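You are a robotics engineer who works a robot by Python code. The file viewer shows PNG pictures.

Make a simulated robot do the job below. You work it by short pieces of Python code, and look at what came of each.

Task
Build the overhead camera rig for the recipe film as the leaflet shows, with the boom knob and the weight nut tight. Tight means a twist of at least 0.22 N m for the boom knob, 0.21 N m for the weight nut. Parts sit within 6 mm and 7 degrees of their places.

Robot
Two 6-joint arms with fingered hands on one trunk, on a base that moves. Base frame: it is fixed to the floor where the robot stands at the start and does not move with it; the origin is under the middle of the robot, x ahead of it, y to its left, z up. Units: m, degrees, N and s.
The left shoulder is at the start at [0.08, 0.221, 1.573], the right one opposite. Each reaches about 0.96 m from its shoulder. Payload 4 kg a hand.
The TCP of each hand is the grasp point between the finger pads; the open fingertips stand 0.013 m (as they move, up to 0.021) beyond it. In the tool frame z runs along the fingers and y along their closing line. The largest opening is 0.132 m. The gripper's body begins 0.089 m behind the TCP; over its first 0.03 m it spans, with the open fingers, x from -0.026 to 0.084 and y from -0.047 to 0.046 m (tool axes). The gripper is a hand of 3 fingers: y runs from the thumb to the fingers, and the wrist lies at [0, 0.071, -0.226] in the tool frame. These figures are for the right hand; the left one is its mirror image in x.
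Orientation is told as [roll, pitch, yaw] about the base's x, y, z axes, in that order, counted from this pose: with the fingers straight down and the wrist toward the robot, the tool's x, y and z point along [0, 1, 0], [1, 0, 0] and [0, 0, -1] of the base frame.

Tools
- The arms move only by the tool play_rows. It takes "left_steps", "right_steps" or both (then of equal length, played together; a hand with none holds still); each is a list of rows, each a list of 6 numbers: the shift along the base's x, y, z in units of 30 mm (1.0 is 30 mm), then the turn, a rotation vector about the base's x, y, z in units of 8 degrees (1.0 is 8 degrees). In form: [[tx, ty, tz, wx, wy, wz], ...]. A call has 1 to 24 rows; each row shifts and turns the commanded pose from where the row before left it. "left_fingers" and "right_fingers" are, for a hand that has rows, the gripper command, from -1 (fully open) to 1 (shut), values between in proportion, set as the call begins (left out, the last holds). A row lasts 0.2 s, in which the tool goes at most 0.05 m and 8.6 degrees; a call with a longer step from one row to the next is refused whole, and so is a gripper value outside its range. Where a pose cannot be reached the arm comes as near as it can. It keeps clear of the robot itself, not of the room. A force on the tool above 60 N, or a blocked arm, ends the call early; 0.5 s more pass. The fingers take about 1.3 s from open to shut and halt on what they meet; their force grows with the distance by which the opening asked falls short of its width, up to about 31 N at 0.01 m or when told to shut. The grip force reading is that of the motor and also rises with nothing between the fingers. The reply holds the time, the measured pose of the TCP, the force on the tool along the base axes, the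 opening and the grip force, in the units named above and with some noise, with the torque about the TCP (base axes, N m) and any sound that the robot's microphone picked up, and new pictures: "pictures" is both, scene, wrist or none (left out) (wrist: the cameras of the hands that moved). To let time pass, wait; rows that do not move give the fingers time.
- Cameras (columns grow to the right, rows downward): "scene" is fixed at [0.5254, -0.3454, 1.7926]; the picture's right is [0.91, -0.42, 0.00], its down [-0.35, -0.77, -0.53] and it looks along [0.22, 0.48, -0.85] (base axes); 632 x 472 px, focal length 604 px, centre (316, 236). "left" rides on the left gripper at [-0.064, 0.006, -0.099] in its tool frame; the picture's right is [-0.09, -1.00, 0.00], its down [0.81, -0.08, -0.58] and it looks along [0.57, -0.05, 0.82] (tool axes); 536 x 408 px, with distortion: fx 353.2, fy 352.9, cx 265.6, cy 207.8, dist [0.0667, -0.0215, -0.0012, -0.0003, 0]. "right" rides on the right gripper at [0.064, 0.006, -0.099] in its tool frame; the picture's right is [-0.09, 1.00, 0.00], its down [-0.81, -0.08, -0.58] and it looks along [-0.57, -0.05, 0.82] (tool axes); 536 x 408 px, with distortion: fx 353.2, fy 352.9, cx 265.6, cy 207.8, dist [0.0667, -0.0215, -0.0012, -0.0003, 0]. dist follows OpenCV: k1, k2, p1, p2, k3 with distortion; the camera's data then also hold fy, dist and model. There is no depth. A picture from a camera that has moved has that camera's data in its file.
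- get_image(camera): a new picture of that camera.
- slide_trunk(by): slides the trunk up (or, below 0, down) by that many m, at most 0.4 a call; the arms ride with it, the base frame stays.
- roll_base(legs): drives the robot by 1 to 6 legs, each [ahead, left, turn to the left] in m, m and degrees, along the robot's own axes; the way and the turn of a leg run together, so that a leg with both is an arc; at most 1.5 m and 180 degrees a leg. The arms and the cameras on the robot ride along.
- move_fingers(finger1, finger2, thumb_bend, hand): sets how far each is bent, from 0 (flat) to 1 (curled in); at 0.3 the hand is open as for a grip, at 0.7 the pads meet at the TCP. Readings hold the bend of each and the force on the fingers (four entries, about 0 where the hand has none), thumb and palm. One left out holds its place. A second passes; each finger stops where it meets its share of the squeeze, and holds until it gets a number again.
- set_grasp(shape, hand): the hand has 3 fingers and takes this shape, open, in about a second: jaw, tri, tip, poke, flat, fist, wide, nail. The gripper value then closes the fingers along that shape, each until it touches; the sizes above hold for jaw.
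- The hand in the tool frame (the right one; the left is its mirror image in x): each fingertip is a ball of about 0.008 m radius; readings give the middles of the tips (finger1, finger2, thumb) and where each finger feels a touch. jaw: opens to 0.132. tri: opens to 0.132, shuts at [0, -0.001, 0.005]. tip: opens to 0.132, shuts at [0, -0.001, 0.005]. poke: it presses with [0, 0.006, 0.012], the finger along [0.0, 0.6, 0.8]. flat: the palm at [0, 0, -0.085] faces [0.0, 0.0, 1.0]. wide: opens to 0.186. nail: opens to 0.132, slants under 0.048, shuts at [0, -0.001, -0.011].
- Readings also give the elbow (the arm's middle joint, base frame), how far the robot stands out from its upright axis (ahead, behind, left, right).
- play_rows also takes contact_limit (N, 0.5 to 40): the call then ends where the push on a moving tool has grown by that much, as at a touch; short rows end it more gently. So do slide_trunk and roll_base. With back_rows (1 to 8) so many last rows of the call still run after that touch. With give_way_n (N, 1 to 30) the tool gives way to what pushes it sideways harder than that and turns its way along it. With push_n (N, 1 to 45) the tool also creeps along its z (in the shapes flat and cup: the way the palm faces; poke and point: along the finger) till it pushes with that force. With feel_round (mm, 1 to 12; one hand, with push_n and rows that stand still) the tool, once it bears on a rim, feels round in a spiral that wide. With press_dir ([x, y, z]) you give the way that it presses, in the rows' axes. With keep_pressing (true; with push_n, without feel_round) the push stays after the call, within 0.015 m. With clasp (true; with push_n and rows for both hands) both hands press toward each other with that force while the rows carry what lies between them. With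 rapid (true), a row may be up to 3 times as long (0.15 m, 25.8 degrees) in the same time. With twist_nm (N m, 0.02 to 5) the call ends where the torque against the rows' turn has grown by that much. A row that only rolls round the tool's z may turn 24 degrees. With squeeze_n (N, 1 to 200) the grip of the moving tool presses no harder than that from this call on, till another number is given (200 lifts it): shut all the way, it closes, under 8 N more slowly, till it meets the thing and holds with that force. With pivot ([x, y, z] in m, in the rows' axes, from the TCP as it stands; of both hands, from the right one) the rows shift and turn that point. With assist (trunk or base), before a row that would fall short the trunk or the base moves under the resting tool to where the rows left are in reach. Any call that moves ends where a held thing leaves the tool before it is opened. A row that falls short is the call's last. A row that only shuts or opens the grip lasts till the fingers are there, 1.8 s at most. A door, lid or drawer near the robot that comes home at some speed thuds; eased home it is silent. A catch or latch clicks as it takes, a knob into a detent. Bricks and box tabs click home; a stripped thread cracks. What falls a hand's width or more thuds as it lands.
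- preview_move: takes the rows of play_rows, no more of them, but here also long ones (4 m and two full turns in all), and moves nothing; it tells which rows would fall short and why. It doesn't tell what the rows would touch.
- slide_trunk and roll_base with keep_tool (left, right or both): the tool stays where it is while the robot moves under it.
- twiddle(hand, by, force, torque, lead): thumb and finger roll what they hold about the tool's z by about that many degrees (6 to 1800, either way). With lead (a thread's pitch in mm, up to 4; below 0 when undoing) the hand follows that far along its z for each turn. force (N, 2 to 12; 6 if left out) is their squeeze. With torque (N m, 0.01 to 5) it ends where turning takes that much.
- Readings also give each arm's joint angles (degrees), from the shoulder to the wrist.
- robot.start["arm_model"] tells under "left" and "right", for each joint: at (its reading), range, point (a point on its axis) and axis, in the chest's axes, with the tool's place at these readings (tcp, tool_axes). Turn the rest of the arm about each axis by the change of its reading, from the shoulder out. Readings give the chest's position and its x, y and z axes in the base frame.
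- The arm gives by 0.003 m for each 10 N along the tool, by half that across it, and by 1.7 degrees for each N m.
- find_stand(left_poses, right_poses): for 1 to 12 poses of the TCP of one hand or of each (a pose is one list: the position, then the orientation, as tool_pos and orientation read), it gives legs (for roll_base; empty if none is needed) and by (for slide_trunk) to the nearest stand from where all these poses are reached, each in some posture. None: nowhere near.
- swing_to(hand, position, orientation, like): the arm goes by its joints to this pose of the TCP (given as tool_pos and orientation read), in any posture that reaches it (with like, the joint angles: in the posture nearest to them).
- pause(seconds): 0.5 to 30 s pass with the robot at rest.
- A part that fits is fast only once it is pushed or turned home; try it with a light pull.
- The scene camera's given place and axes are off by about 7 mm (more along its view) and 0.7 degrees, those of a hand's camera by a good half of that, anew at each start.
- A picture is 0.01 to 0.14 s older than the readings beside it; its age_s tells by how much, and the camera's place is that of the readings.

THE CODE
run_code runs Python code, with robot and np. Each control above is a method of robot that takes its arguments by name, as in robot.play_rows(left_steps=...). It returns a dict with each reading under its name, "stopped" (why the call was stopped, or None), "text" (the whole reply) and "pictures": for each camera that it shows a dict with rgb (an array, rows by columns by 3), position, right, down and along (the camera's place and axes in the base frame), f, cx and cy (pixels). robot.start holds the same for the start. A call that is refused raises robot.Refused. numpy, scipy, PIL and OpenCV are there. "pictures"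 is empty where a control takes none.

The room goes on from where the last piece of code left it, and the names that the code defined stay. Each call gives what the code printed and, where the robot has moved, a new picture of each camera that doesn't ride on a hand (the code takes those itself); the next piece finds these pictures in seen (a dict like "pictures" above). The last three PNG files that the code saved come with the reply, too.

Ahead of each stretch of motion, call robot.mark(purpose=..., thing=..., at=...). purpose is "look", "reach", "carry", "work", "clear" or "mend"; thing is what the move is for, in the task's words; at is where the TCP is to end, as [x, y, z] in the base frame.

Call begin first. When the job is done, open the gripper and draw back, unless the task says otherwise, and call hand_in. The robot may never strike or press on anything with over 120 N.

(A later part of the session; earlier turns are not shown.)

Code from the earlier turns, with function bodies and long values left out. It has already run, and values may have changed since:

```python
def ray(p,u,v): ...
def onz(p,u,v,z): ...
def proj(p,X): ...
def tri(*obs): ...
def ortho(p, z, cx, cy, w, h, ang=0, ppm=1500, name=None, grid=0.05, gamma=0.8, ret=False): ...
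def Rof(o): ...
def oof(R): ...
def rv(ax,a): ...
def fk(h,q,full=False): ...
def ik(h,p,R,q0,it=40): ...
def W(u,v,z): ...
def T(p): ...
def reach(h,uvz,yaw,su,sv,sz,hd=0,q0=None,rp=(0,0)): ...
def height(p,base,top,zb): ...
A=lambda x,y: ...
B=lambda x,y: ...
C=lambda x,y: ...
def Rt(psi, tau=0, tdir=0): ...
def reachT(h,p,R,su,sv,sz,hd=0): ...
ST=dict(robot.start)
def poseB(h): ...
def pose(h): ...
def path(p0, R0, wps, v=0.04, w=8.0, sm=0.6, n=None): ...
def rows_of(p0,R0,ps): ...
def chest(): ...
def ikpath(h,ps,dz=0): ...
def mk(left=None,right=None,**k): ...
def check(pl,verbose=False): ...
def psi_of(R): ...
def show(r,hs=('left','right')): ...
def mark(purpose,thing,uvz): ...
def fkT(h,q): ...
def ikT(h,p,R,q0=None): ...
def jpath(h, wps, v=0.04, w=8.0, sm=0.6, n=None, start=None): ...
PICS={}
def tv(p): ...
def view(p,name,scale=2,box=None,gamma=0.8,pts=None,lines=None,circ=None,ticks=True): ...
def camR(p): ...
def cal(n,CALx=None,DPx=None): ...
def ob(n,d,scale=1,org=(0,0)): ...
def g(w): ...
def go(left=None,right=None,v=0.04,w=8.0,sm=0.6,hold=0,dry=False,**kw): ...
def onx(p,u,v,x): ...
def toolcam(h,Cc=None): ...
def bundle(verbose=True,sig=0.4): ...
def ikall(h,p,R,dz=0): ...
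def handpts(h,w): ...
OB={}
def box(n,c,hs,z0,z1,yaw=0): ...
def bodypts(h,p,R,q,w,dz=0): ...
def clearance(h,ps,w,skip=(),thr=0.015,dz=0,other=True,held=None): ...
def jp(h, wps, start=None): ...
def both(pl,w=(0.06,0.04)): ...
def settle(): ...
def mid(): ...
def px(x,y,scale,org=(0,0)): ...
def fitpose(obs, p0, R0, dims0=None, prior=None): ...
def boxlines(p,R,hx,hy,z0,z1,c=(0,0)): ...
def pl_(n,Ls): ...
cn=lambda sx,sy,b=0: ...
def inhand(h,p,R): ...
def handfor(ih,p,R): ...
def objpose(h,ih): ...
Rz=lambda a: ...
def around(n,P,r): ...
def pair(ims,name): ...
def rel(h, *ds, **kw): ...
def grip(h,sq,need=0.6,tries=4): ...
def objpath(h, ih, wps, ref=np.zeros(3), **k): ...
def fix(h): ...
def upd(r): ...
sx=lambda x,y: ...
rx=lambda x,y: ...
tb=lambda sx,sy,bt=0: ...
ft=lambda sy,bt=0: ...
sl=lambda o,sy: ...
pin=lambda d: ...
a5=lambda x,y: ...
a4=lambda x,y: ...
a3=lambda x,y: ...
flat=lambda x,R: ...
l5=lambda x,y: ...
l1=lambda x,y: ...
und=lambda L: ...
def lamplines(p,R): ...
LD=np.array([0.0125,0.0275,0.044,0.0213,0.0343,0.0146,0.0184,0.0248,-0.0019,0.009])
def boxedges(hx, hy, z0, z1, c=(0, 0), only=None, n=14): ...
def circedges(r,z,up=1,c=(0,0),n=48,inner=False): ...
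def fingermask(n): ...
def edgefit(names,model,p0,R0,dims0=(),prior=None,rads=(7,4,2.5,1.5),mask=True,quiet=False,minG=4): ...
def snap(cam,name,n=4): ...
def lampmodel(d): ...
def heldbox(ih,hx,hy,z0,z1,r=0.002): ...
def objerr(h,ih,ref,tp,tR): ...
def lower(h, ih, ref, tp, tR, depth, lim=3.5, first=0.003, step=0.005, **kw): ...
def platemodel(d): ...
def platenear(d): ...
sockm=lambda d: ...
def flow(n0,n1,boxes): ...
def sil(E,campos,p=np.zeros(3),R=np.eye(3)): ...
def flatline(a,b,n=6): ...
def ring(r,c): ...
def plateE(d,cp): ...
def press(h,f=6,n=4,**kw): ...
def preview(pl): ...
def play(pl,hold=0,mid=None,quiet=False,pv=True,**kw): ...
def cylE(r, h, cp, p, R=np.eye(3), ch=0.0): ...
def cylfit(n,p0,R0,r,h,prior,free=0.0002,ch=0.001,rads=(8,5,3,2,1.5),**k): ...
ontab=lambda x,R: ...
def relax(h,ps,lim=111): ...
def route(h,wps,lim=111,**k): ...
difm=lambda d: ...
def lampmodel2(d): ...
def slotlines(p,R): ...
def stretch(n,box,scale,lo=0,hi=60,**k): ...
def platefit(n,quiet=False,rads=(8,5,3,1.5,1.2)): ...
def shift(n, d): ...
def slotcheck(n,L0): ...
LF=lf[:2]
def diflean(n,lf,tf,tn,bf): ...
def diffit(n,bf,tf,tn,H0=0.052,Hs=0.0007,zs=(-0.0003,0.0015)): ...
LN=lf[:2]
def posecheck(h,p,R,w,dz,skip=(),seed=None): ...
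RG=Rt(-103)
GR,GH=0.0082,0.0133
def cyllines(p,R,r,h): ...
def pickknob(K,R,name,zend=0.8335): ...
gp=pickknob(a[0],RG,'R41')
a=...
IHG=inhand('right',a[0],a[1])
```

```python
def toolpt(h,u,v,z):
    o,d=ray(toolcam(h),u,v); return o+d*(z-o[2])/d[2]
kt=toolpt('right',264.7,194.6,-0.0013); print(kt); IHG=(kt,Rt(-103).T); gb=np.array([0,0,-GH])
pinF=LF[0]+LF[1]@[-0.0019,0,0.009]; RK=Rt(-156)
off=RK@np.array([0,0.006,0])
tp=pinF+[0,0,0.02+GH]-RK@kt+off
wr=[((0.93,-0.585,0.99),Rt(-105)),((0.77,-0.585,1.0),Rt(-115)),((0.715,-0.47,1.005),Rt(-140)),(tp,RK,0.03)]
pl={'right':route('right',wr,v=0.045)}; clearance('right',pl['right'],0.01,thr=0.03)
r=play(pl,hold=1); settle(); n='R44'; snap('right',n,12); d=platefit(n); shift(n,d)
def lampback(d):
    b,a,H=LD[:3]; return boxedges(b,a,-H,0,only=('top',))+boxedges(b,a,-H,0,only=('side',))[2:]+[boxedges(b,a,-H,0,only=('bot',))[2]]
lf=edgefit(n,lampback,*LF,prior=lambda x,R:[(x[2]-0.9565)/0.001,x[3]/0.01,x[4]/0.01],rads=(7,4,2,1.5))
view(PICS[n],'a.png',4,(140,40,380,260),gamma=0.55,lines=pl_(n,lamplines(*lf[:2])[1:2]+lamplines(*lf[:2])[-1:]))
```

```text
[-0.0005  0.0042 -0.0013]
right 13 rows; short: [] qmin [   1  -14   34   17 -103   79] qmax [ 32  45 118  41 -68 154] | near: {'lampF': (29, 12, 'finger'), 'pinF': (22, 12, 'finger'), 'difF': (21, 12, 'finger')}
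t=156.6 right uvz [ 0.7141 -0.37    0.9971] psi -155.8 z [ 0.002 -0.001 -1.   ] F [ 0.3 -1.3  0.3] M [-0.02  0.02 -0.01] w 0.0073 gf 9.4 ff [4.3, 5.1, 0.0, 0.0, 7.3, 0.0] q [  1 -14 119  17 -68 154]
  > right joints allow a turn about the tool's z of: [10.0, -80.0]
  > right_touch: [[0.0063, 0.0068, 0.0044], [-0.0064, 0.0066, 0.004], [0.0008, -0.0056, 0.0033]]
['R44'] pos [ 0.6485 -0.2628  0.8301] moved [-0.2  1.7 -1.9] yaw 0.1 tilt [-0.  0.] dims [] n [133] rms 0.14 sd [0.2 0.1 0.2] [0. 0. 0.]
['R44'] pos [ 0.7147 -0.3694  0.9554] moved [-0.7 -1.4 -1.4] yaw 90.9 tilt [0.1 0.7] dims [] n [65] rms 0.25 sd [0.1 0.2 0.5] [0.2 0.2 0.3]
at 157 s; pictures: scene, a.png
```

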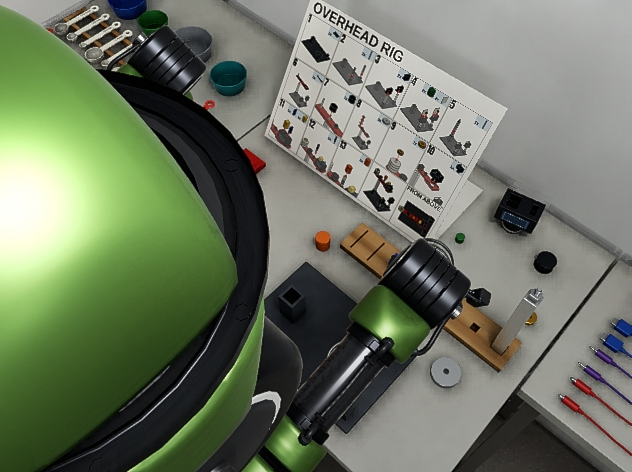

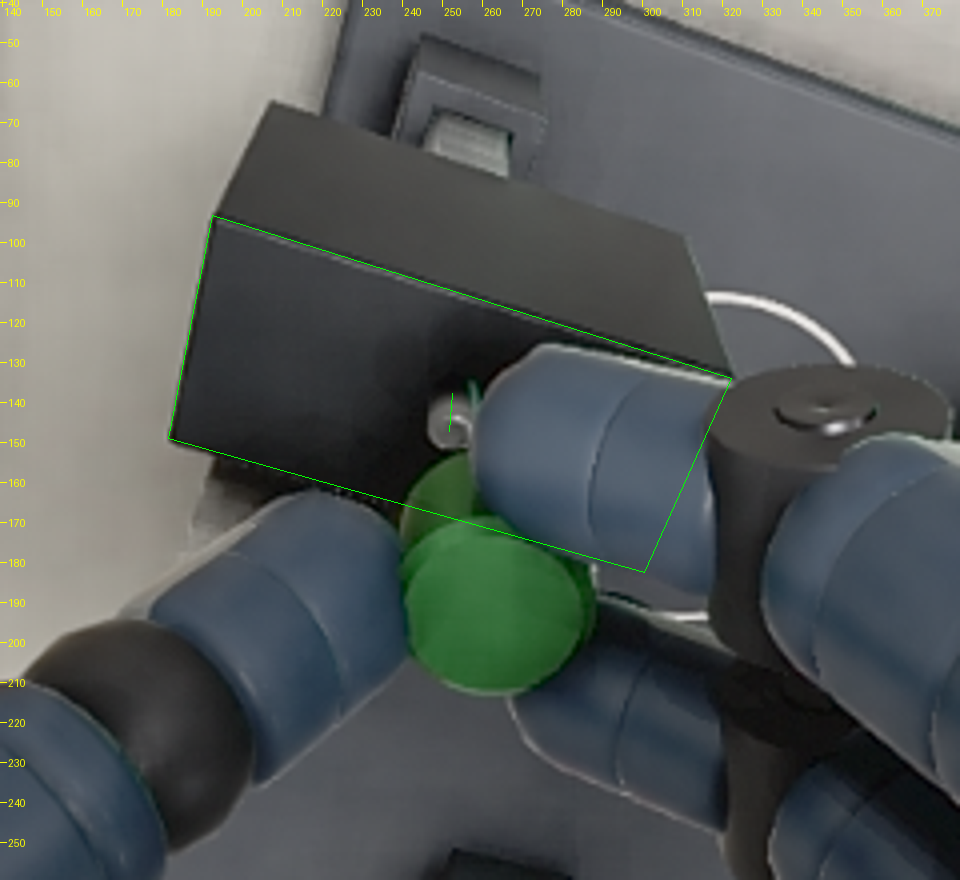

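```python
def knobfit(n,kt,R0=np.eye(3)):
    t,S=PICS[n]['tcp']; p0=t+S@kt; cp=cal(n)['position']
    a0=np.arctan2(*(cp-p0)[[1,0]]); ang=a0+np.radians(np.linspace(-75,-10,14)); dv=np.c_[np.cos(ang),np.sin(ang),0*ang]
    bot=(dv*GR+[0,0,-GH],np.c_[-dv[:,1],dv[:,0],0*ang],dv,dv)
    top=circedges(0.0072,0)[0]; top=(top[0],top[1],top[2],top[2])
    p,R,_=edgefit(n,lambda d:[top,bot],p0,R0,prior=lambda x,R:[((S.T@(x[:3]-t))[2]+0.0013)/0.0007,x[5]/0.001,x[3]/0.08,x[4]/0.08],rads=(3,2,1.5),mask=False,minG=1.5)
    print('in hand',S.T@(p-t)); return p,R
for n in('R43','R44'): kp,kR=knobfit(n,toolpt('right',*((264.7,194.6) if n=='R43' else (262.4,194.3)),-0.0013))
view(PICS['R44'],'a.png',8,(225,125,305,220),gamma=0.55,lines=pl_('R44',cyllines(kp,kR,GR,GH)[1:]+cyllines(kp,kR,0.0072,GH)[:1]))
```

```text
['R43'] pos [ 0.9737 -0.5143  0.9836] moved [-0.6  0.2 -0.4] yaw 0.0 tilt [ 1.3 -1.9] dims [] n [62] rms 0.22 sd [0.3 0.1 0.5] [0.9 1.  0.1]
in hand [-0.0011  0.0041 -0.0009]
['R44'] pos [ 0.7109 -0.373   0.9997] moved [-0.1  0.  -0.5] yaw 0.0 tilt [ 2.3 -0.6] dims [] n [62] rms 0.23 sd [0.1 0.3 0.5] [0.8 1.  0.1]
in hand [-0.0004  0.0036 -0.0008]
at 157 s; pictures: a.png
```

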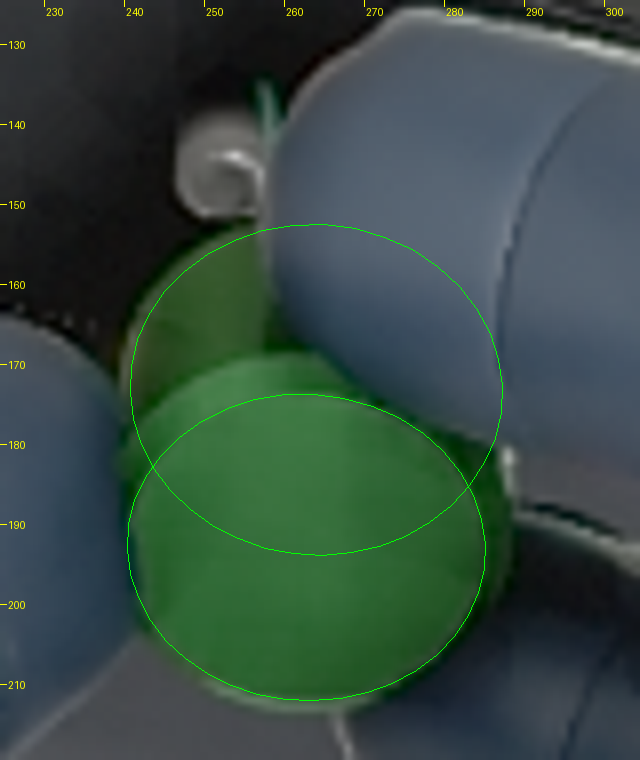

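```python
IHG=inhand('right',kp,rv([0,1,0],np.radians(1.2))@np.eye(3))
def pinof(lf): return lf[0]+lf[1]@[-0.0019,0,0.009]
def knoberr(n,lf):
    global IHG
    snap('right',n,12); d=platefit(n,quiet=True); shift(n,d)
    lf=edgefit(n,lampback,*lf[:2],prior=lambda x,R:[(x[2]-0.9555)/0.001,x[3]/0.01,x[4]/0.01],rads=(7,4,2,1.5))
    kp,kR=knobfit(n,IHG[0]); b=kp+0.5*(kR+np.eye(3))@gb; e=b-pinof(lf); print('knob foot - pin top, mm',(e*1000).round(1))
    IHG=inhand('right',kp,np.eye(3))
    view(PICS[n],'a.png',3.5,(150,60,380,260),gamma=0.55,lines=pl_(n,lamplines(*lf[:2])[1:2]+lamplines(*lf[:2])[-1:]+cyllines(kp,kR,0.0072,GH)[:1]))
    return lf,e
e=kp+gb-pinof(lf); print(e)
r=go(right=[(pose('right')[0]-e+[0,0,0.004],pose('right')[1])],v=0.01,sm=0.4,hold=1,quiet=True); settle()
lf,e=knoberr('R45',lf)
```

```text
[-0.0039 -0.0018  0.022 ]
['R45'] pos [ 0.7145 -0.3692  0.9546] moved [-0.2  0.2 -0.8] yaw 90.9 tilt [0.1 0.9] dims [] n [52] rms 0.17 sd [0.1 0.2 0.6] [0.2 0.2 0.3]
['R45'] pos [ 0.7135 -0.3714  0.9812] moved [-0.1 -0.2  0. ] yaw 0.0 tilt [ 2.1 -1. ] dims [] n [62] rms 0.24 sd [0.1 0.3 0.5] [0.8 0.9 0.1]
in hand [-0.0003  0.0038 -0.0008]
knob foot - pin top, mm [-1.2 -0.4  4.3]
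at 159 s; pictures: scene, a.png
```

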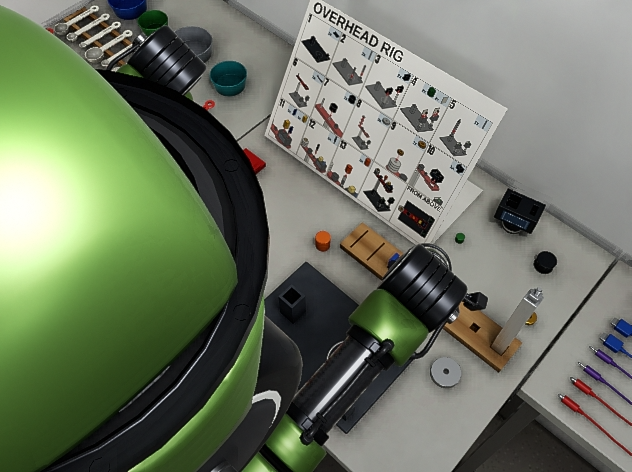

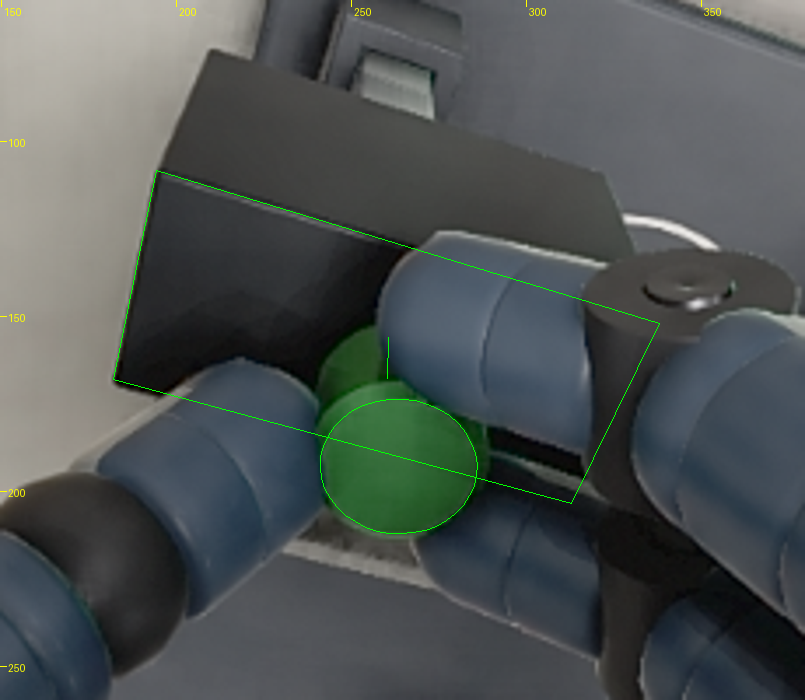

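```python
r=rel('right',(0.0012,0.0004,-0.0005),(0,0,-0.0015),(0,0,-0.0015),*[(0,0,-0.002)]*5,contact_limit=2.5); settle(); print(ST['right_mean force'])
lf,e=knoberr('R46',lf)
```

```text
STOPPED: stopped in row 8 (right hand): the force on the tool changed by as much as was asked; the commanded pose now lies on the row's line, as far along as the tool got
t=160.9 right uvz [ 0.7166 -0.3696  0.9702] psi -155.8 z [ 0.002 -0.001 -1.   ] F [ 0.2 -0.4  0.1] M [-0.02 -0.    0.  ] w 0.008 gf 9.5 ff [5.5, 5.9, 0.0, 0.0, 8.6, 0.0] q [  1 -14 114  17 -63 153]
  > right joints allow a turn about the tool's z of: [10.0, -80.0]
  > heard: snap
  > stopped in row 8 (right hand): the force on the tool changed by as much as was asked; the commanded pose now lies on the row's line, as far along as the tool got
  > right_touch: [[0.0071, 0.0068, 0.0044], [-0.0072, 0.0074, 0.0038], [0.0007, -0.0047, 0.0042]]
[0.13, -0.31, -1.1]
['R46'] pos [ 0.7147 -0.3691  0.9555] moved [0.3 0.1 0.9] yaw 90.9 tilt [1.  0.4] dims [] n [44] rms 0.19 sd [0.1 0.4 0.9] [0.2 0.2 0.3]
['R46'] pos [ 0.715  -0.3714  0.9708] moved [-0.1  0.   0.3] yaw 0.1 tilt [ 3.4 -3.4] dims [] n [62] rms 0.32 sd [0.1 0.3 0.5] [0.9 1.1 0.1]
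in hand [-0.0004  0.0039 -0.0012]
knob foot - pin top, mm [-0.4 -0.1 -7. ]
at 162 s; pictures: scene, a.png
```

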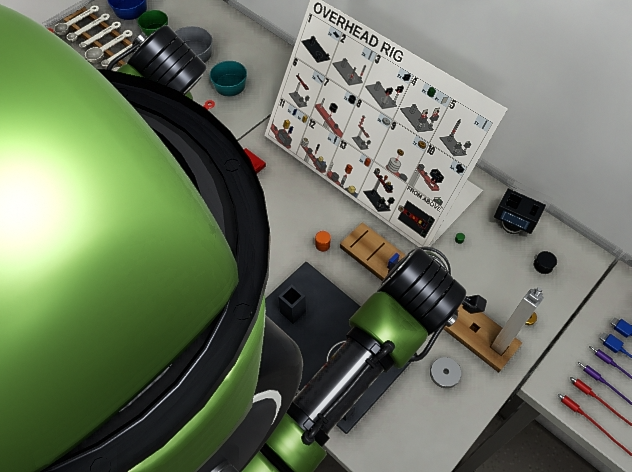

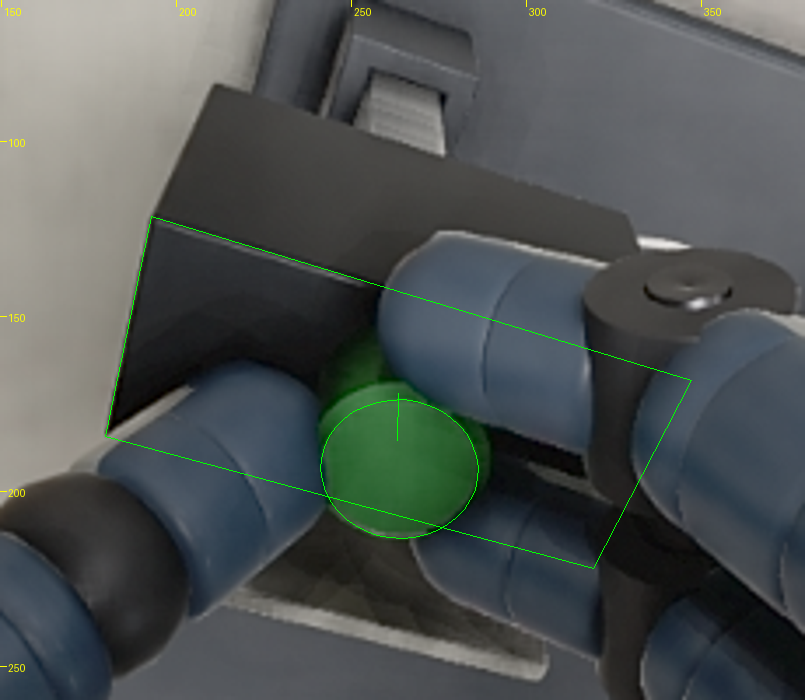

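```python
mark('clear','first green knob',pose('right')[0]+[0,0,0.025])
r=upd(robot.play_rows(right_steps=[[0]*6],right_fingers=g(0.02))); show(r,['right']); LF=lf[:2]
box('pinF',(0.7147,-0.371),(0.0082,0.0082),0.955,0.970)
RG=Rt(-157,8,80); p,R=pose('right'); hG=np.array([0.974,-0.317,0.985])
pl={'right':route('right',[(p+[0,0,0.026],R,0.016),((0.85,-0.335,0.995),Rt(-157,5,80)),(hG+[0,0,0],RG)],v=0.045)}; clearance('right',pl['right'],0.022,thr=0.04)
for dz,dv in((-0.04,0),(-0.08,0),(-0.115,0),(-0.148,0.006)): print(dz,posecheck('right',hG+[0,dv,dz],RG,0.024,dz,('g1','table')))
print(ST['chest position'])
```

```text
t=162.8 right uvz [ 0.7169 -0.3695  0.9705] psi -155.8 z [ 0.002 -0.    -1.   ] F [ 1.1 -0.3 -0.3] M [-0.01 -0.01 -0.03] w 0.0203 gf 0.1 ff [0.1, 0.0, 0.1, 0.1, 0.0, 0.0] q [  1 -14 114  17 -63 153]
  > right joints allow a turn about the tool's z of: [10.0, -80.0]
right 10 rows; short: [] qmin [ -2 -13  65  17 -67 153] qmax [  1  27 115  24 -53 158] | near: {'leaflet': (13, 9, 'finger'), 'pF': (33, 0, 'finger'), 'lampF': (7, 0, 'finger'), 'pinF': (1, 0, 'finger'), 'difF': (1, 0, 'finger')}
-0.04 [([-2, 27, 65, 24, -53, 154], {'leaflet': (15, 'finger')})]
-0.08 [([-2, 27, 65, 24, -53, 154], {'leaflet': (21, 'palm')})]
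-0.115 [([-2, 27, 65, 24, -53, 154], {'cam': (20, 'finger'), 'leaflet': (18, 'palm')})]
-0.148 [([-2, 27, 65, 24, -53, 154], {'cam': (20, 'finger'), 'leaflet': (12, 'palm')})]
[0.3258, -0.0569, 1.5479]
at 163 s; pictures: scene
```

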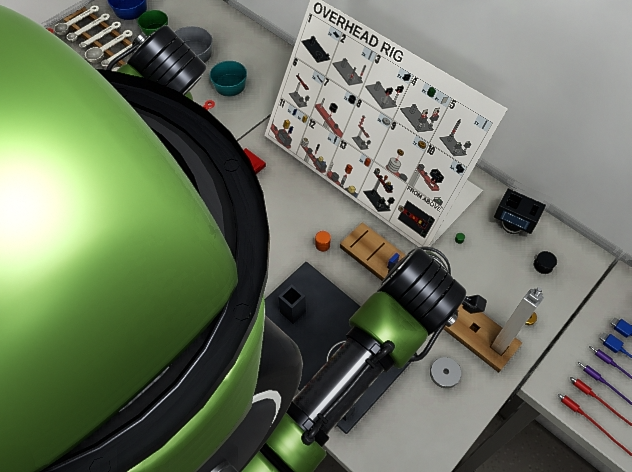

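```python
hG=np.array([0.975,-0.3135,0.876])
pl={'right':route('right',[(p+[0,0,0.026],R,0.016),((0.80,-0.35,0.992),Rt(-157,5,80)),((0.93,-0.335,0.93),RG),(hG,RG,0.025)],v=0.045)}; clearance('right',pl['right'],0.026,thr=0.025)
mark('reach','second green knob',(0.974,-0.311,0.837))
r=play(pl,hold=1); settle(); snap('right','R47',8)
q=proj(cal('R47'),[0.974,-0.311,0.8358]); print(q)
view(PICS['R47'],'a.png',2.2,pts=q,gamma=0.7)
```

```text
right 11 rows; short: [] qmin [ -2 -13  31  17 -67 135] qmax [  1  36 115  39 -31 156] | near: {'cam': (23, 10, 'finger'), 'leaflet': (14, 10, 'palm'), 'lampF': (8, 0, 'finger'), 'pinF': (2, 0, 'finger'), 'difF': (1, 0, 'finger')}
t=166.4 right uvz [ 0.9773 -0.3134  0.8764] psi -157.1 z [ 0.02   0.131 -0.991] F [0.1 0.6 0.1] M [ 0.05 -0.01 -0.02] w 0.021 gf 0.0 ff [0.0, 0.1, 0.0, 0.0, 0.0, 0.0] q [ -2  34  34  37 -32 137]
  > right joints allow a turn about the tool's z of: [10.0, -20.0]
[[265.7151 136.7519]]
at 167 s; pictures: scene, a.png
```

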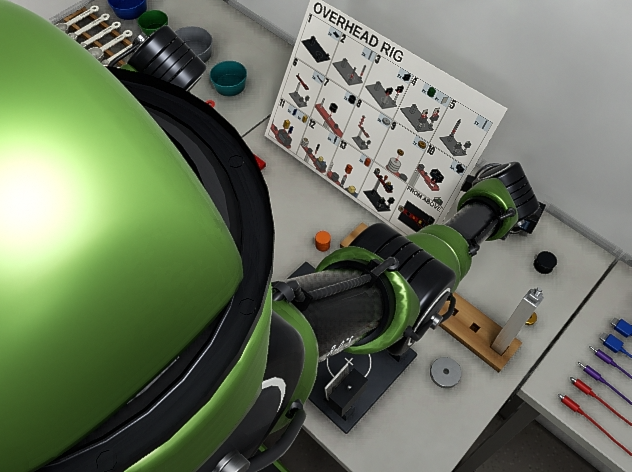

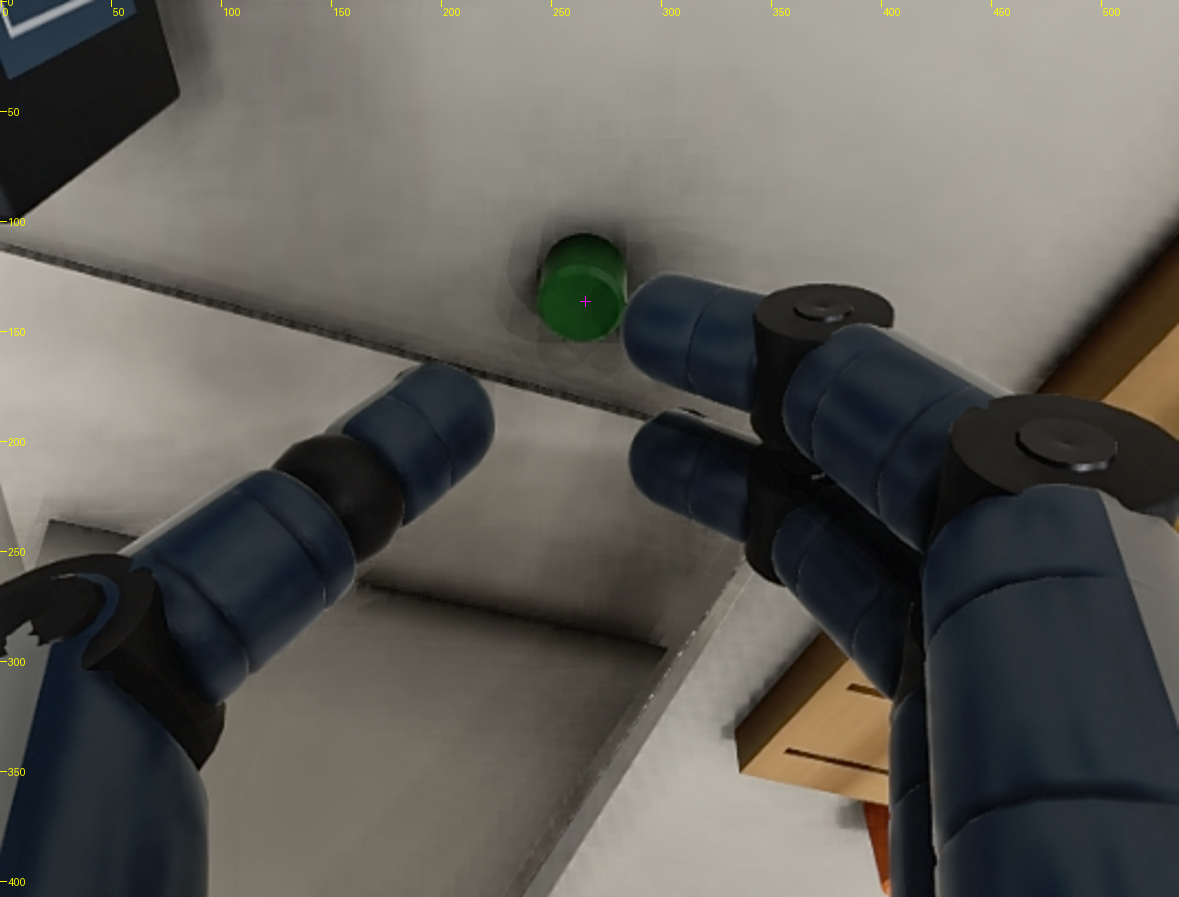

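```python
a=cylfit('R47',onz(cal('R47'),264,138,0.8358),np.eye(3),GR,GH,lambda x,R:flat(x,R)+[(x[2]-0.8358)/0.002],free=0.00005,rads=(4,3,2,1.5))
RG=Rt(-157,5.5,80); K=a[0]-0.005*np.r_[RG[:2,2],0]
print(posecheck('right',np.r_[K[:2],0.835]-0.0027*np.r_[RG[:2,1],0],RG,0.026,-0.04,('g1','table')))
gp=pickknob(K,RG,'R48',zend=0.834); print(pose('right')[0]-gp, ST['right_finger forces'],ST['chest position'])
a=cylfit('R48',a[0],np.eye(3),GR,GH,lambda x,R:flat(x,R)+[(x[2]-0.8355)/0.001],free=0.00005,rads=(9,5,3,2,1.5)); IHG=inhand('right',a[0],a[1]); print(IHG[0],'at tip height',inhand('right',a[0]-[0,0,0.005],a[1])[0])
view(PICS['R48'],'a.png',3,(150,80,380,280),gamma=0.6,lines=pl_('R48',cyllines(a[0],a[1],GR,GH)))
```

```text
['R47'] pos [ 0.9746 -0.3102  0.8369] moved [ 0.1 -0.   1.1] yaw -0.0 tilt [0. 0.] dims [0.0082 0.0133] n [45] rms 0.22 sd [0.1 0.5 0.9] [0.1 0.1 0.1]
[([-4, 36, 31, 33, -30, 139], {'cam': (20, 'finger'), 'leaflet': (4, 'palm')})]
xy err [ 0.0004 -0.0003]
STOPPED: the force on the tool changed by as much as was asked; the commanded pose is now the measured one
t=171.1 right uvz [ 0.9768 -0.3103  0.8362] psi -157.6 z [ 0.018  0.104 -0.994] F [-0.6  0.3  2. ] M [0.   0.03 0.01] w 0.0268 gf 0.0 ff [2.1, 0.1, 0.1, 0.1, 0.0, 0.1] q [ -3  34  35  32 -32 141]
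  > stopped: the force on the tool changed by as much as was asked; the commanded pose is now the measured one
  > right_touch: [[0.0163, 0.0199, 0.0141], -, -]
[-0.0002 -0.0006  0.8362] [2.1, 0.1, 0.1, 0.1, 0.0, 0.1] [0.3283, -0.0576, 1.5072]
['R48'] pos [ 0.974  -0.3094  0.8346] moved [-0.7  0.9 -2.3] yaw 0.0 tilt [ 0. -0.] dims [0.0082 0.0133] n [60] rms 0.33 sd [0.1 0.4 0.5] [0.1 0.1 0.1]
[-0.0018  0.0024  0.0016] at tip height [-0.0013  0.0027  0.0066]
at 171 s; pictures: scene, a.png
```

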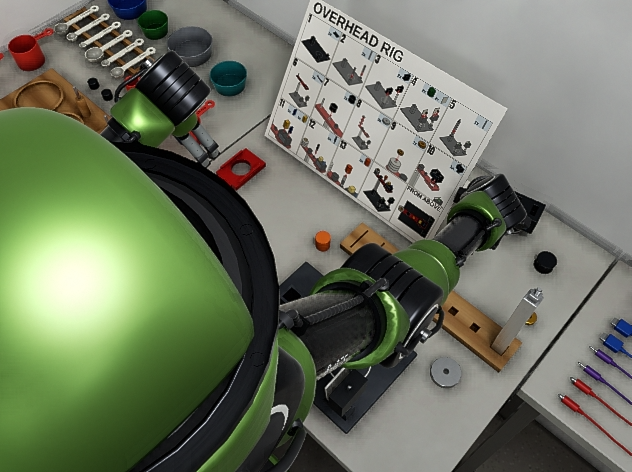

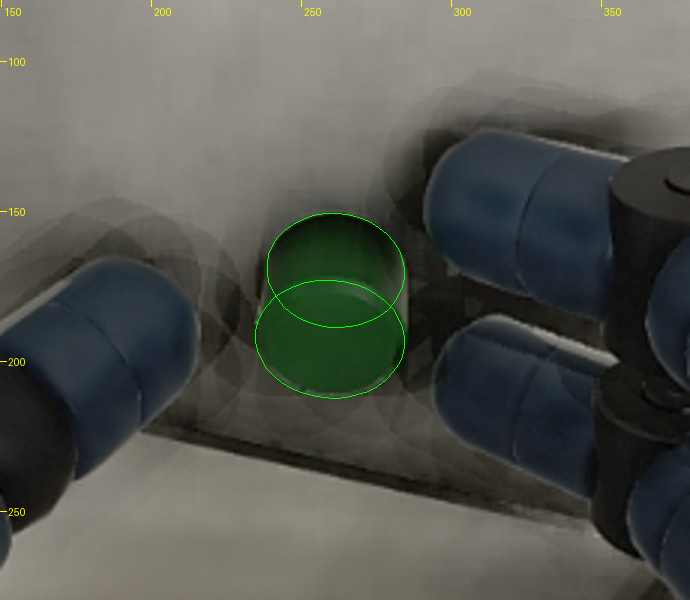

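```python
ok=grip('right',9); snap('right','R49',8)
kp,kR=knobfit('R49',toolpt('right',262.5,193,0.0))
view(PICS['R49'],'a.png',5,(190,110,330,250),gamma=0.5,lines=pl_('R49',cyllines(kp,kR,GR,GH)[1:]+cyllines(kp,kR,0.0072,GH)[:1]))
```

```text
t=173.1 right uvz [ 0.9764 -0.3104  0.8357] psi -157.6 z [ 0.018  0.104 -0.994] F [-0.3 -0.4 -0.1] M [ 0.01 -0.03  0.01] w 0.0079 gf 6.4 ff [2.2, 4.2, 0.0, 0.0, 6.0, 0.0] q [ -3  34  35  32 -32 141]
  > right_touch: [[0.0056, 0.0061, 0.0048], [-0.0084, 0.0087, 0.0042], [-0.0003, -0.0044, 0.0045]]
[[0.0122, 0.0093, 0.0054], [-0.0119, 0.0139, 0.0045], [0.0, -0.0118, 0.0038]]
['R49'] pos [ 0.9732 -0.3123  0.8371] moved [ 0.3 -1.2  1.5] yaw 0.2 tilt [ 4.1 -4.8] dims [] n [59] rms 0.24 sd [0.1 0.4 0.5] [1.  1.5 0.1]
in hand [ 0.0004  0.0036 -0.0016]
at 173 s; pictures: scene, a.png
```

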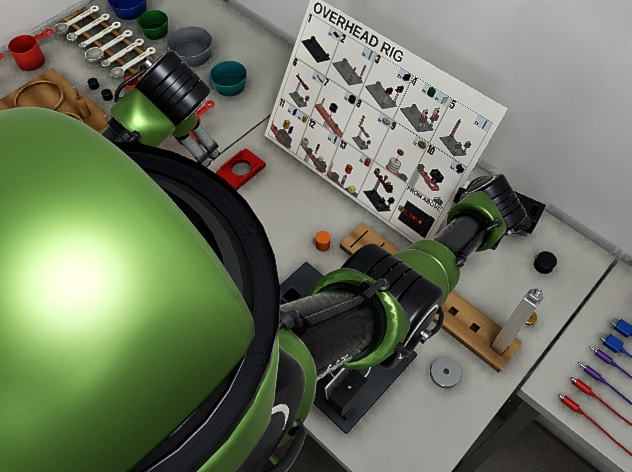

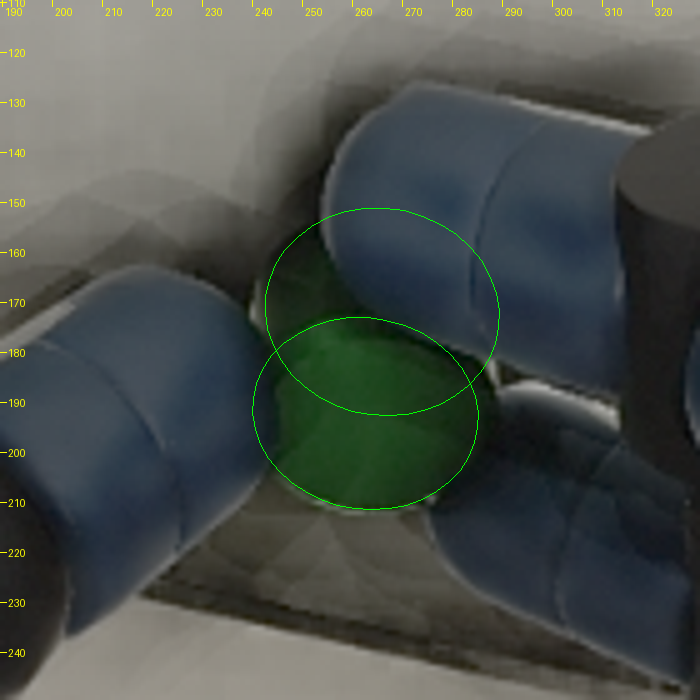

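```python
mark('carry','second green knob',(0.583,-0.371,0.97)); OB.pop('g1')
r=upd(robot.slide_trunk(by=0.05)); show(r,['right']); snap('right','R50',8)
kt=toolpt('right',263.5,193.5,-0.0005); kp,kR=knobfit('R50',kt); I1=view(PICS['R50'],None,4,(200,110,330,240),gamma=0.5,lines=pl_('R50',cyllines(kp,kR,GR,GH)[1:]+cyllines(kp,kR,0.0072,GH)[:1]))
assert ST['right_finger forces'][4]>4
RK=Rt(-156,4,85); pinN=pinof(LN)
tp=pinN+[0,0,0.02+GH]-RK@kt+RK@np.array([0,0.006,0])
pl={'right':route('right',[((0.93,-0.335,0.935),RG,0.03),((0.80,-0.35,1.0),RK),((0.66,-0.36,1.005),RK),(tp,RK,0.03)],v=0.045)}; clearance('right',pl['right'],0.01,thr=0.03)
r=play(pl,hold=1); settle(); n='R51'; snap('right',n,12); d=platefit(n); shift(n,d)
lf=edgefit(n,lampback,*LN,prior=lambda x,R:[(x[2]-0.9565)/0.001,x[3]/0.015,x[4]/0.015],rads=(9,5,3,1.5))
kp,kR=knobfit(n,kt)
pair([I1,view(PICS[n],None,4,(140,40,380,260),gamma=0.55,lines=pl_(n,lamplines(*lf[:2])[1:2]+lamplines(*lf[:2])[-1:]+cyllines(kp,kR,GR,GH)[1:]+cyllines(kp,kR,0.0072,GH)[:1]))],'a.png')
```

```text
t=174.5 right uvz [ 0.9764 -0.31    0.8859] psi -157.7 z [ 0.019  0.103 -0.994] F [-0.5  0.4  1. ] M [ 0.01  0.01 -0.04] w 0.0073 gf 6.2 ff [2.2, 4.1, 0.1, 0.0, 5.9, 0.0] q [ -3  34  35  33 -32 141]
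  > right_touch: [[0.0058, 0.0057, 0.0042], [-0.0078, 0.0091, 0.0053], [-0.0007, -0.0056, 0.0035]]
['R50'] pos [ 0.9723 -0.3115  0.8872] moved [-0.4 -0.6  1. ] yaw -0.1 tilt [-8.1 -1. ] dims [] n [56] rms 0.33 sd [0.1 0.4 0.6] [0.9 1.3 0.1]
in hand [-0.0003  0.0043 -0.0016]
right 13 rows; short: [] qmin [ -3 -36  40  20 -66 143] qmax [  8  31 130  30 -34 155] | near: {'leaflet': (14, 0, 'palm'), 'pinN': (23, 12, 'finger'), 'pinF': (18, 7, 'finger'), 'difF': (23, 7, 'finger'), 'difN': (22, 12, 'finger')}
t=177.9 right uvz [ 0.5805 -0.3731  0.9996] psi -156.0 z [ 0.007  0.074 -0.997] F [ 1.2  0.1 -0.6] M [ 0.    0.   -0.01] w 0.0063 gf 8.7 ff [3.0, 6.3, 0.0, 0.1, 8.2, 0.0] q [  8 -36 131  27 -61 143]
  > right joints allow a turn about the tool's z of: [10.0, -70.0]
  > right_touch: [[0.0059, 0.0057, 0.0048], [-0.0075, 0.0093, 0.0043], [-0.0015, -0.0054, 0.0036]]
['R51'] pos [ 0.6484 -0.2631  0.8328] moved [-0.3  1.4  0.8] yaw 0.2 tilt [0. 0.] dims [] n [185] rms 0.21 sd [0.1 0.1 0.2] [0. 0. 0.]
['R51'] pos [ 0.5824 -0.3701  0.9563] moved [-0.5 -1.1 -1.4] yaw 91.0 tilt [0.3 1.2] dims [] n [69] rms 0.34 sd [0.1 0.2 0.4] [0.2 0.3 0.4]
['R51'] pos [ 0.5773 -0.375   1.0012] moved [-0.1  0.1  0.4] yaw 0.0 tilt [-5.3  0.9] dims [] n [56] rms 0.30 sd [0.1 0.4 0.5] [0.9 1.1 0.1]
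in hand [-0.0007  0.0039 -0.0009]
at 178 s; pictures: scene, a.png
```

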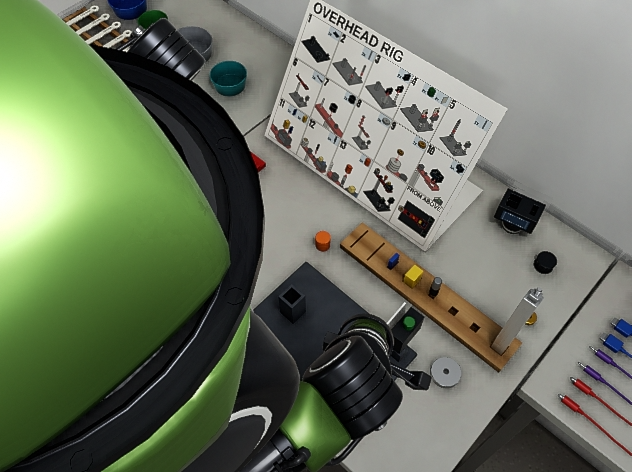

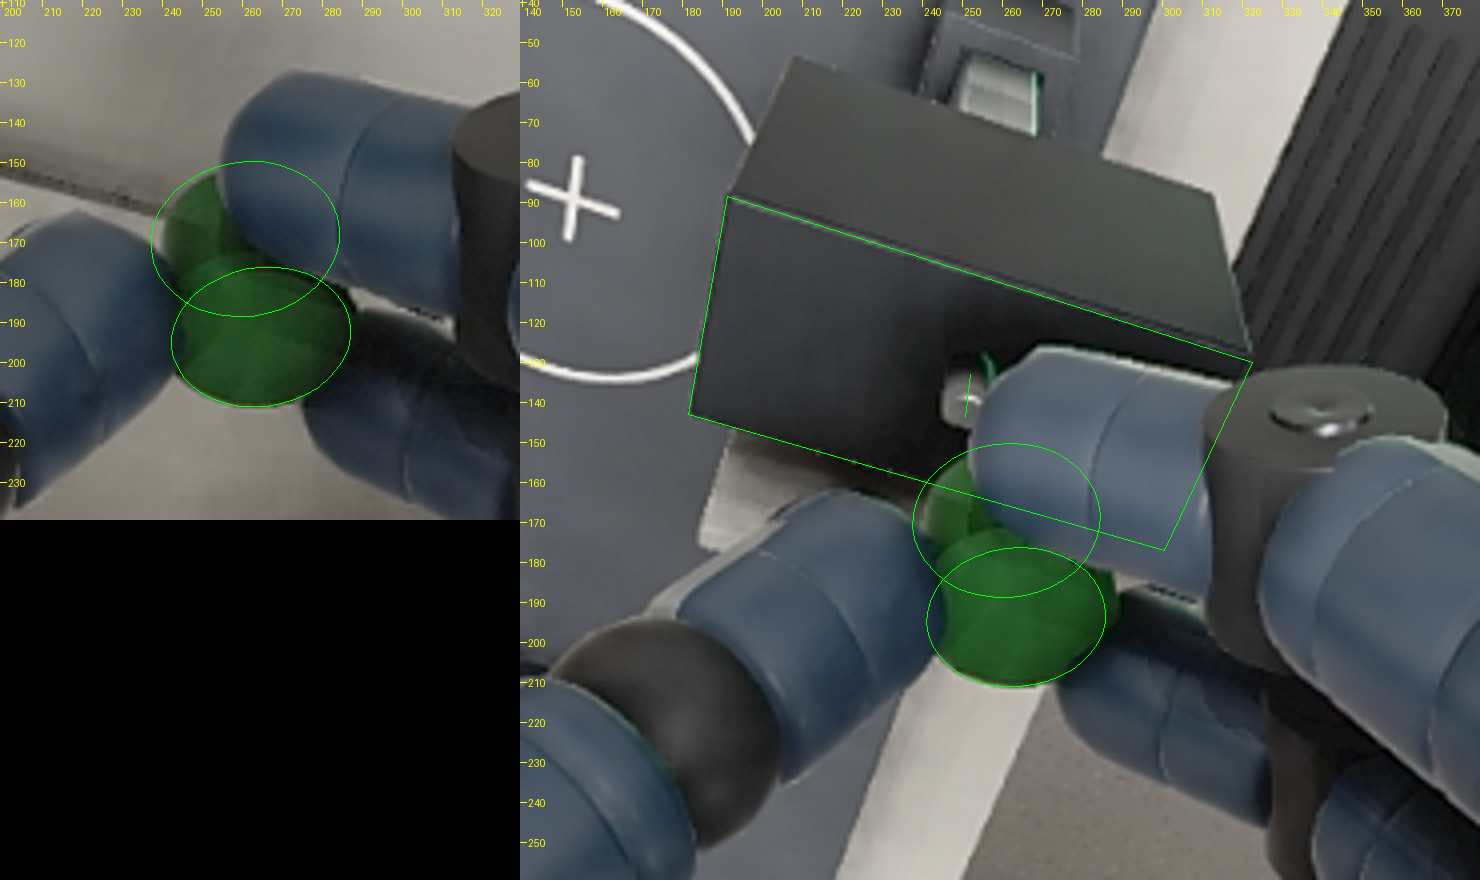

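```python
def knoberr2(n,lf,kb):
    snap('right',n,12); d=platefit(n,quiet=True); shift(n,d)
    lf=edgefit(n,lampback,*lf[:2],prior=lambda x,R:[(x[2]-0.9557)/0.001,x[3]/0.01,x[4]/0.01],rads=(7,4,2,1.5))
    t,S=pose('right'); b=t+S@kb; e=b-pinof(lf); print('knob foot - pin top, mm',(e*1000).round(1))
    view(PICS[n],'a.png',3.5,(150,60,380,260),gamma=0.5,lines=pl_(n,lamplines(*lf[:2])[1:2]+lamplines(*lf[:2])[-1:]+cyllines(b,S,GR,0)[:1]))
    return lf,e
kb=np.array([-0.0005,0.0041,-0.001+GH]); RK=Rt(-156)
r=go(right=[(pinof(lf)+[0,0,0.004]-RK@kb,RK)],v=0.01,sm=0.4,hold=1,quiet=True); settle()
lf,e=knoberr2('R52',lf,kb); print(ST['right_finger forces'],ST['right_fingertips'])
```

```text
['R52'] pos [ 0.5823 -0.3698  0.955 ] moved [-0.1  0.3 -1.3] yaw 91.2 tilt [0.5 0.9] dims [] n [51] rms 0.22 sd [0.1 0.3 0.7] [0.2 0.2 0.3]
knob foot - pin top, mm [-0.5  0.9  4. ]
[3.1, 6.5, 0.1, 0.1, 8.3, 0.1] [[0.0126, 0.0096, 0.0048], [-0.0121, 0.0139, 0.0044], [0.0, -0.0107, 0.0034]]
at 180 s; pictures: scene, a.png
```

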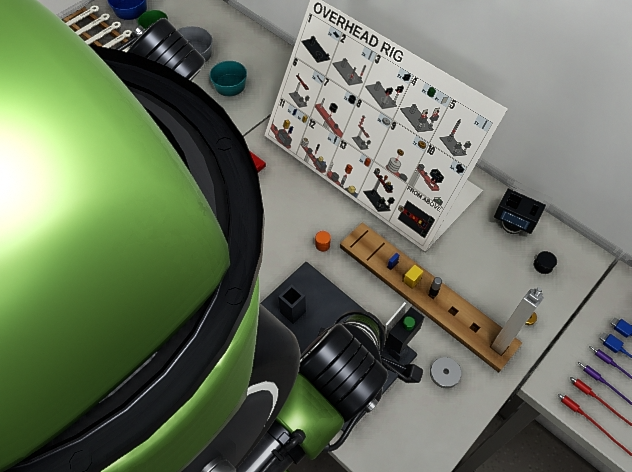

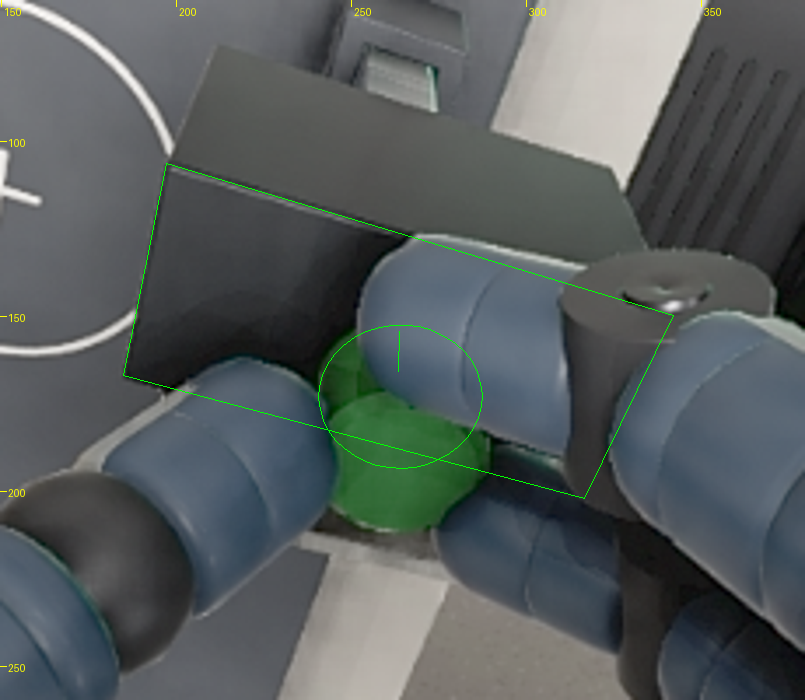

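```python
r=rel('right',(0.0004,-0.0006,-0.0005),(0,0,-0.0015),(0,0,-0.0015),*[(0,0,-0.002)]*5,contact_limit=2.5); settle(); print(ST['right_mean force'])
lf,e=knoberr2('R53',lf,kb)
```

```text
STOPPED: stopped in row 8 (right hand): the force on the tool changed by as much as was asked; the commanded pose now lies on the row's line, as far along as the tool got
t=182.2 right uvz [ 0.5861 -0.3705  0.9715] psi -156.0 z [ 0.    -0.004 -1.   ] F [-0.5  0.7  0.9] M [-0.01  0.    0.  ] w 0.006 gf 9.1 ff [2.9, 7.4, 0.1, 0.1, 8.5, 0.1] q [  1 -35 126  19 -55 150]
  > right joints allow a turn about the tool's z of: [10.0, -80.0]
  > heard: snap
  > stopped in row 8 (right hand): the force on the tool changed by as much as was asked; the commanded pose now lies on the row's line, as far along as the tool got
  > right_touch: [[0.0058, 0.0057, 0.0052], [-0.0079, 0.0097, 0.0049], [-0.0008, -0.0052, 0.0041]]
[-0.02, 0.1, 0.34]
['R53'] pos [ 0.5835 -0.3691  0.9563] moved [1.2 0.7 1.3] yaw 91.2 tilt [0.4 1.8] dims [] n [41] rms 0.22 sd [0.1 0.4 0.9] [0.2 0.2 0.3]
knob foot - pin top, mm [ 0.4 -1.8 -6.2]
at 183 s; pictures: scene, a.png
```

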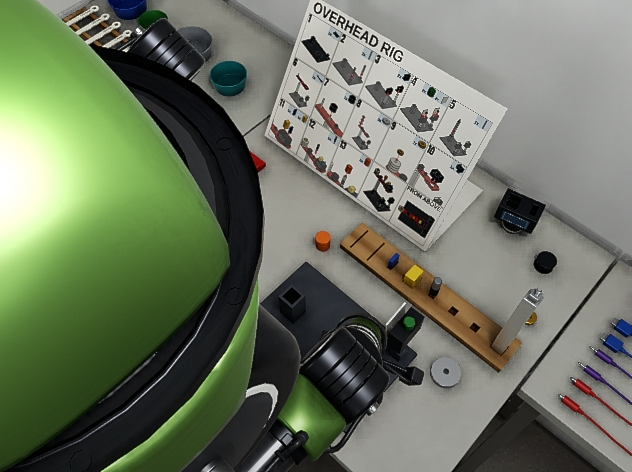

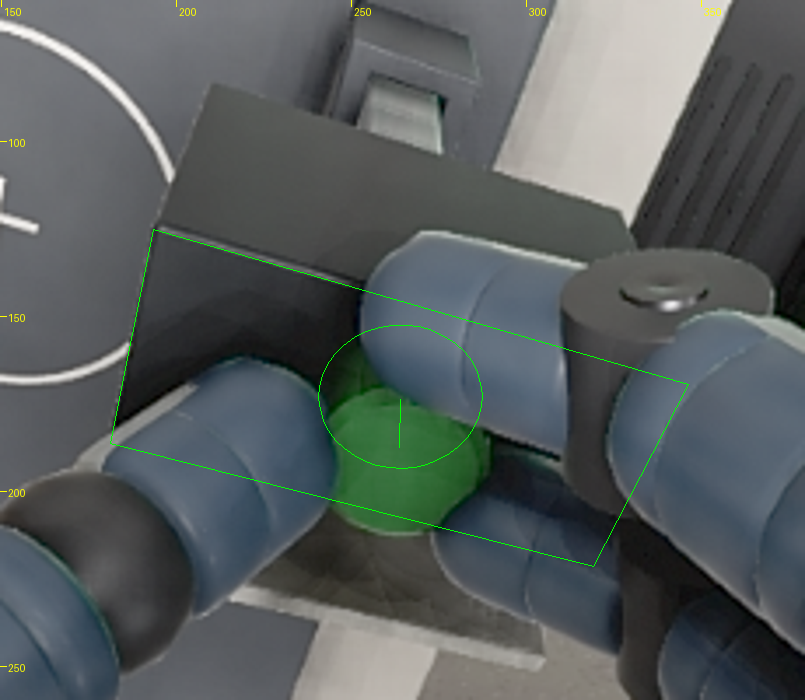

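```python
mark('clear','second green knob',pose('right')[0]+[0,0,0.025])
r=upd(robot.play_rows(right_steps=[[0]*6],right_fingers=g(0.02))); show(r,['right']); LN=lf[:2]
box('pinN',(0.583,-0.371),(0.0082,0.0082),0.955,0.971)
p,R=pose('right'); print(ST['chest position'])
for tau,zg in((55,0.975),(48,0.975)):
    RC=Rt(-90,tau,0); gC=np.array([0.8395,-0.484,zg])
    wps=[(p+[0,0,0.026],R,0.016),((0.68,-0.44,1.01),Rt(-120,25,0)),(gC-0.05*RC[:,2],RC),(gC,RC),(gC+[0,0,0.085],RC),((0.82,-0.25,zg+0.085),RC),((0.649,-0.19,zg+0.085),RC),((0.649,-0.19,zg+0.009),RC)]
    ps=path(p,R,wps,v=0.048,sm=0.3); clearance('right',ps,0.04,thr=0.025,skip=('col','stud'))
    print(preview({'right':ps}))
```

```text
t=183.8 right uvz [ 0.5868 -0.3705  0.9713] psi -156.0 z [-0.    -0.004 -1.   ] F [ 0.6  0.3 -0.1] M [-0.01  0.   -0.01] w 0.0205 gf 0.1 ff [0.1, 0.0, 0.0, 0.0, 0.1, 0.0] q [  1 -35 126  19 -55 150]
  > right joints allow a turn about the tool's z of: [10.0, -80.0]
[0.3256, -0.0577, 1.5598]
right 27 rows; short: [] qmin [-52 -34  92 -21 -78  26] qmax [ 32  -7 129  64 -16 150] | near: {'lampN': (13, 0, 'finger'), 'pinN': (9, 0, 'finger'), 'difN': (4, 0, 'finger')}
PREVIEW: right hand would fall short: row 3, 4, 5, 6, 7, 8, 9 (row 3: the arm would meet the robot's body; short by 0.02 m and 7.0 degrees; another posture of the arm reaches the last pose; with assist the robot looks for a place from which the rows are in reach)
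right fingertips at the last pose, as now bent (base frame): [[0.69, 0.056, 0.992], [0.677, 0.049, 0.973], [0.668, 0.087, 0.983]]
False
right 26 rows; short: [] qmin [-47 -34  95   1 -82  36] qmax [ 30  -4 129  58 -24 150] | near: {'lampN': (13, 0, 'finger'), 'pinN': (9, 0, 'finger'), 'difN': (4, 0, 'finger')}
PREVIEW: right hand would fall short: row 3, 4, 5, 6, 7, 8 (row 3: the arm would meet the robot's body; short by 0.023 m and 8.0 degrees; another posture of the arm reaches the last pose; with assist the robot looks for a place from which the rows are in reach)
right fingertips at the last pose, as now bent (base frame): [[0.69, 0.056, 0.991], [0.676, 0.049, 0.973], [0.668, 0.087, 0.983]]
False
at 184 s; pictures: scene
```

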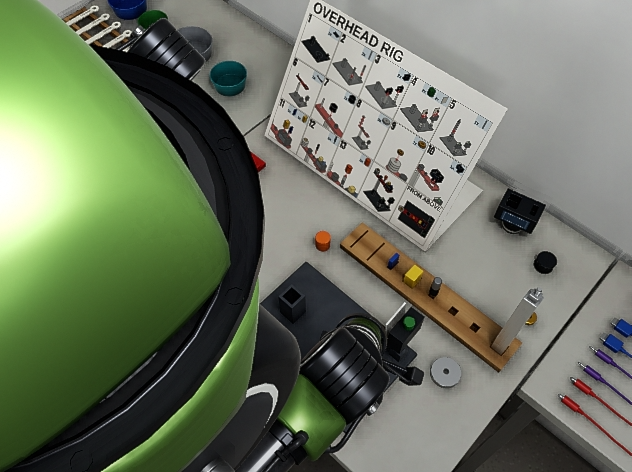

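```python
RC=Rt(-90,52,0); gC=np.array([0.8395,-0.484,0.975])-0.004*RC[:,2]; preC=gC-0.04*RC[:,2]
for via in([((0.72,-0.385,1.008),Rt(-135,8,0)),((0.785,-0.44,1.012),Rt(-105,33,0))],[((0.76,-0.37,1.008),Rt(-135,8,0)),((0.80,-0.41,1.012),Rt(-105,33,0))]):
    pl={'right':route('right',[(p+[0,0,0.027],R,0.016)]+via+[(preC,RC,0.03)],v=0.045)}; clearance('right',pl['right'],0.044,thr=0.025)
    if preview(pl): break
else: raise RuntimeError
```

```text
right 14 rows; short: [] qmin [  1 -34  99  18 -78  32] qmax [ 31 -10 128  61 -56 150] | near: {'col': (12, 12, 'finger'), 'stud': (19, 12, 'finger'), 'lampN': (9, 0, 'finger'), 'pinN': (9, 0, 'finger'), 'difN': (2, 0, 'finger')}
at 184 s; pictures: scene
```

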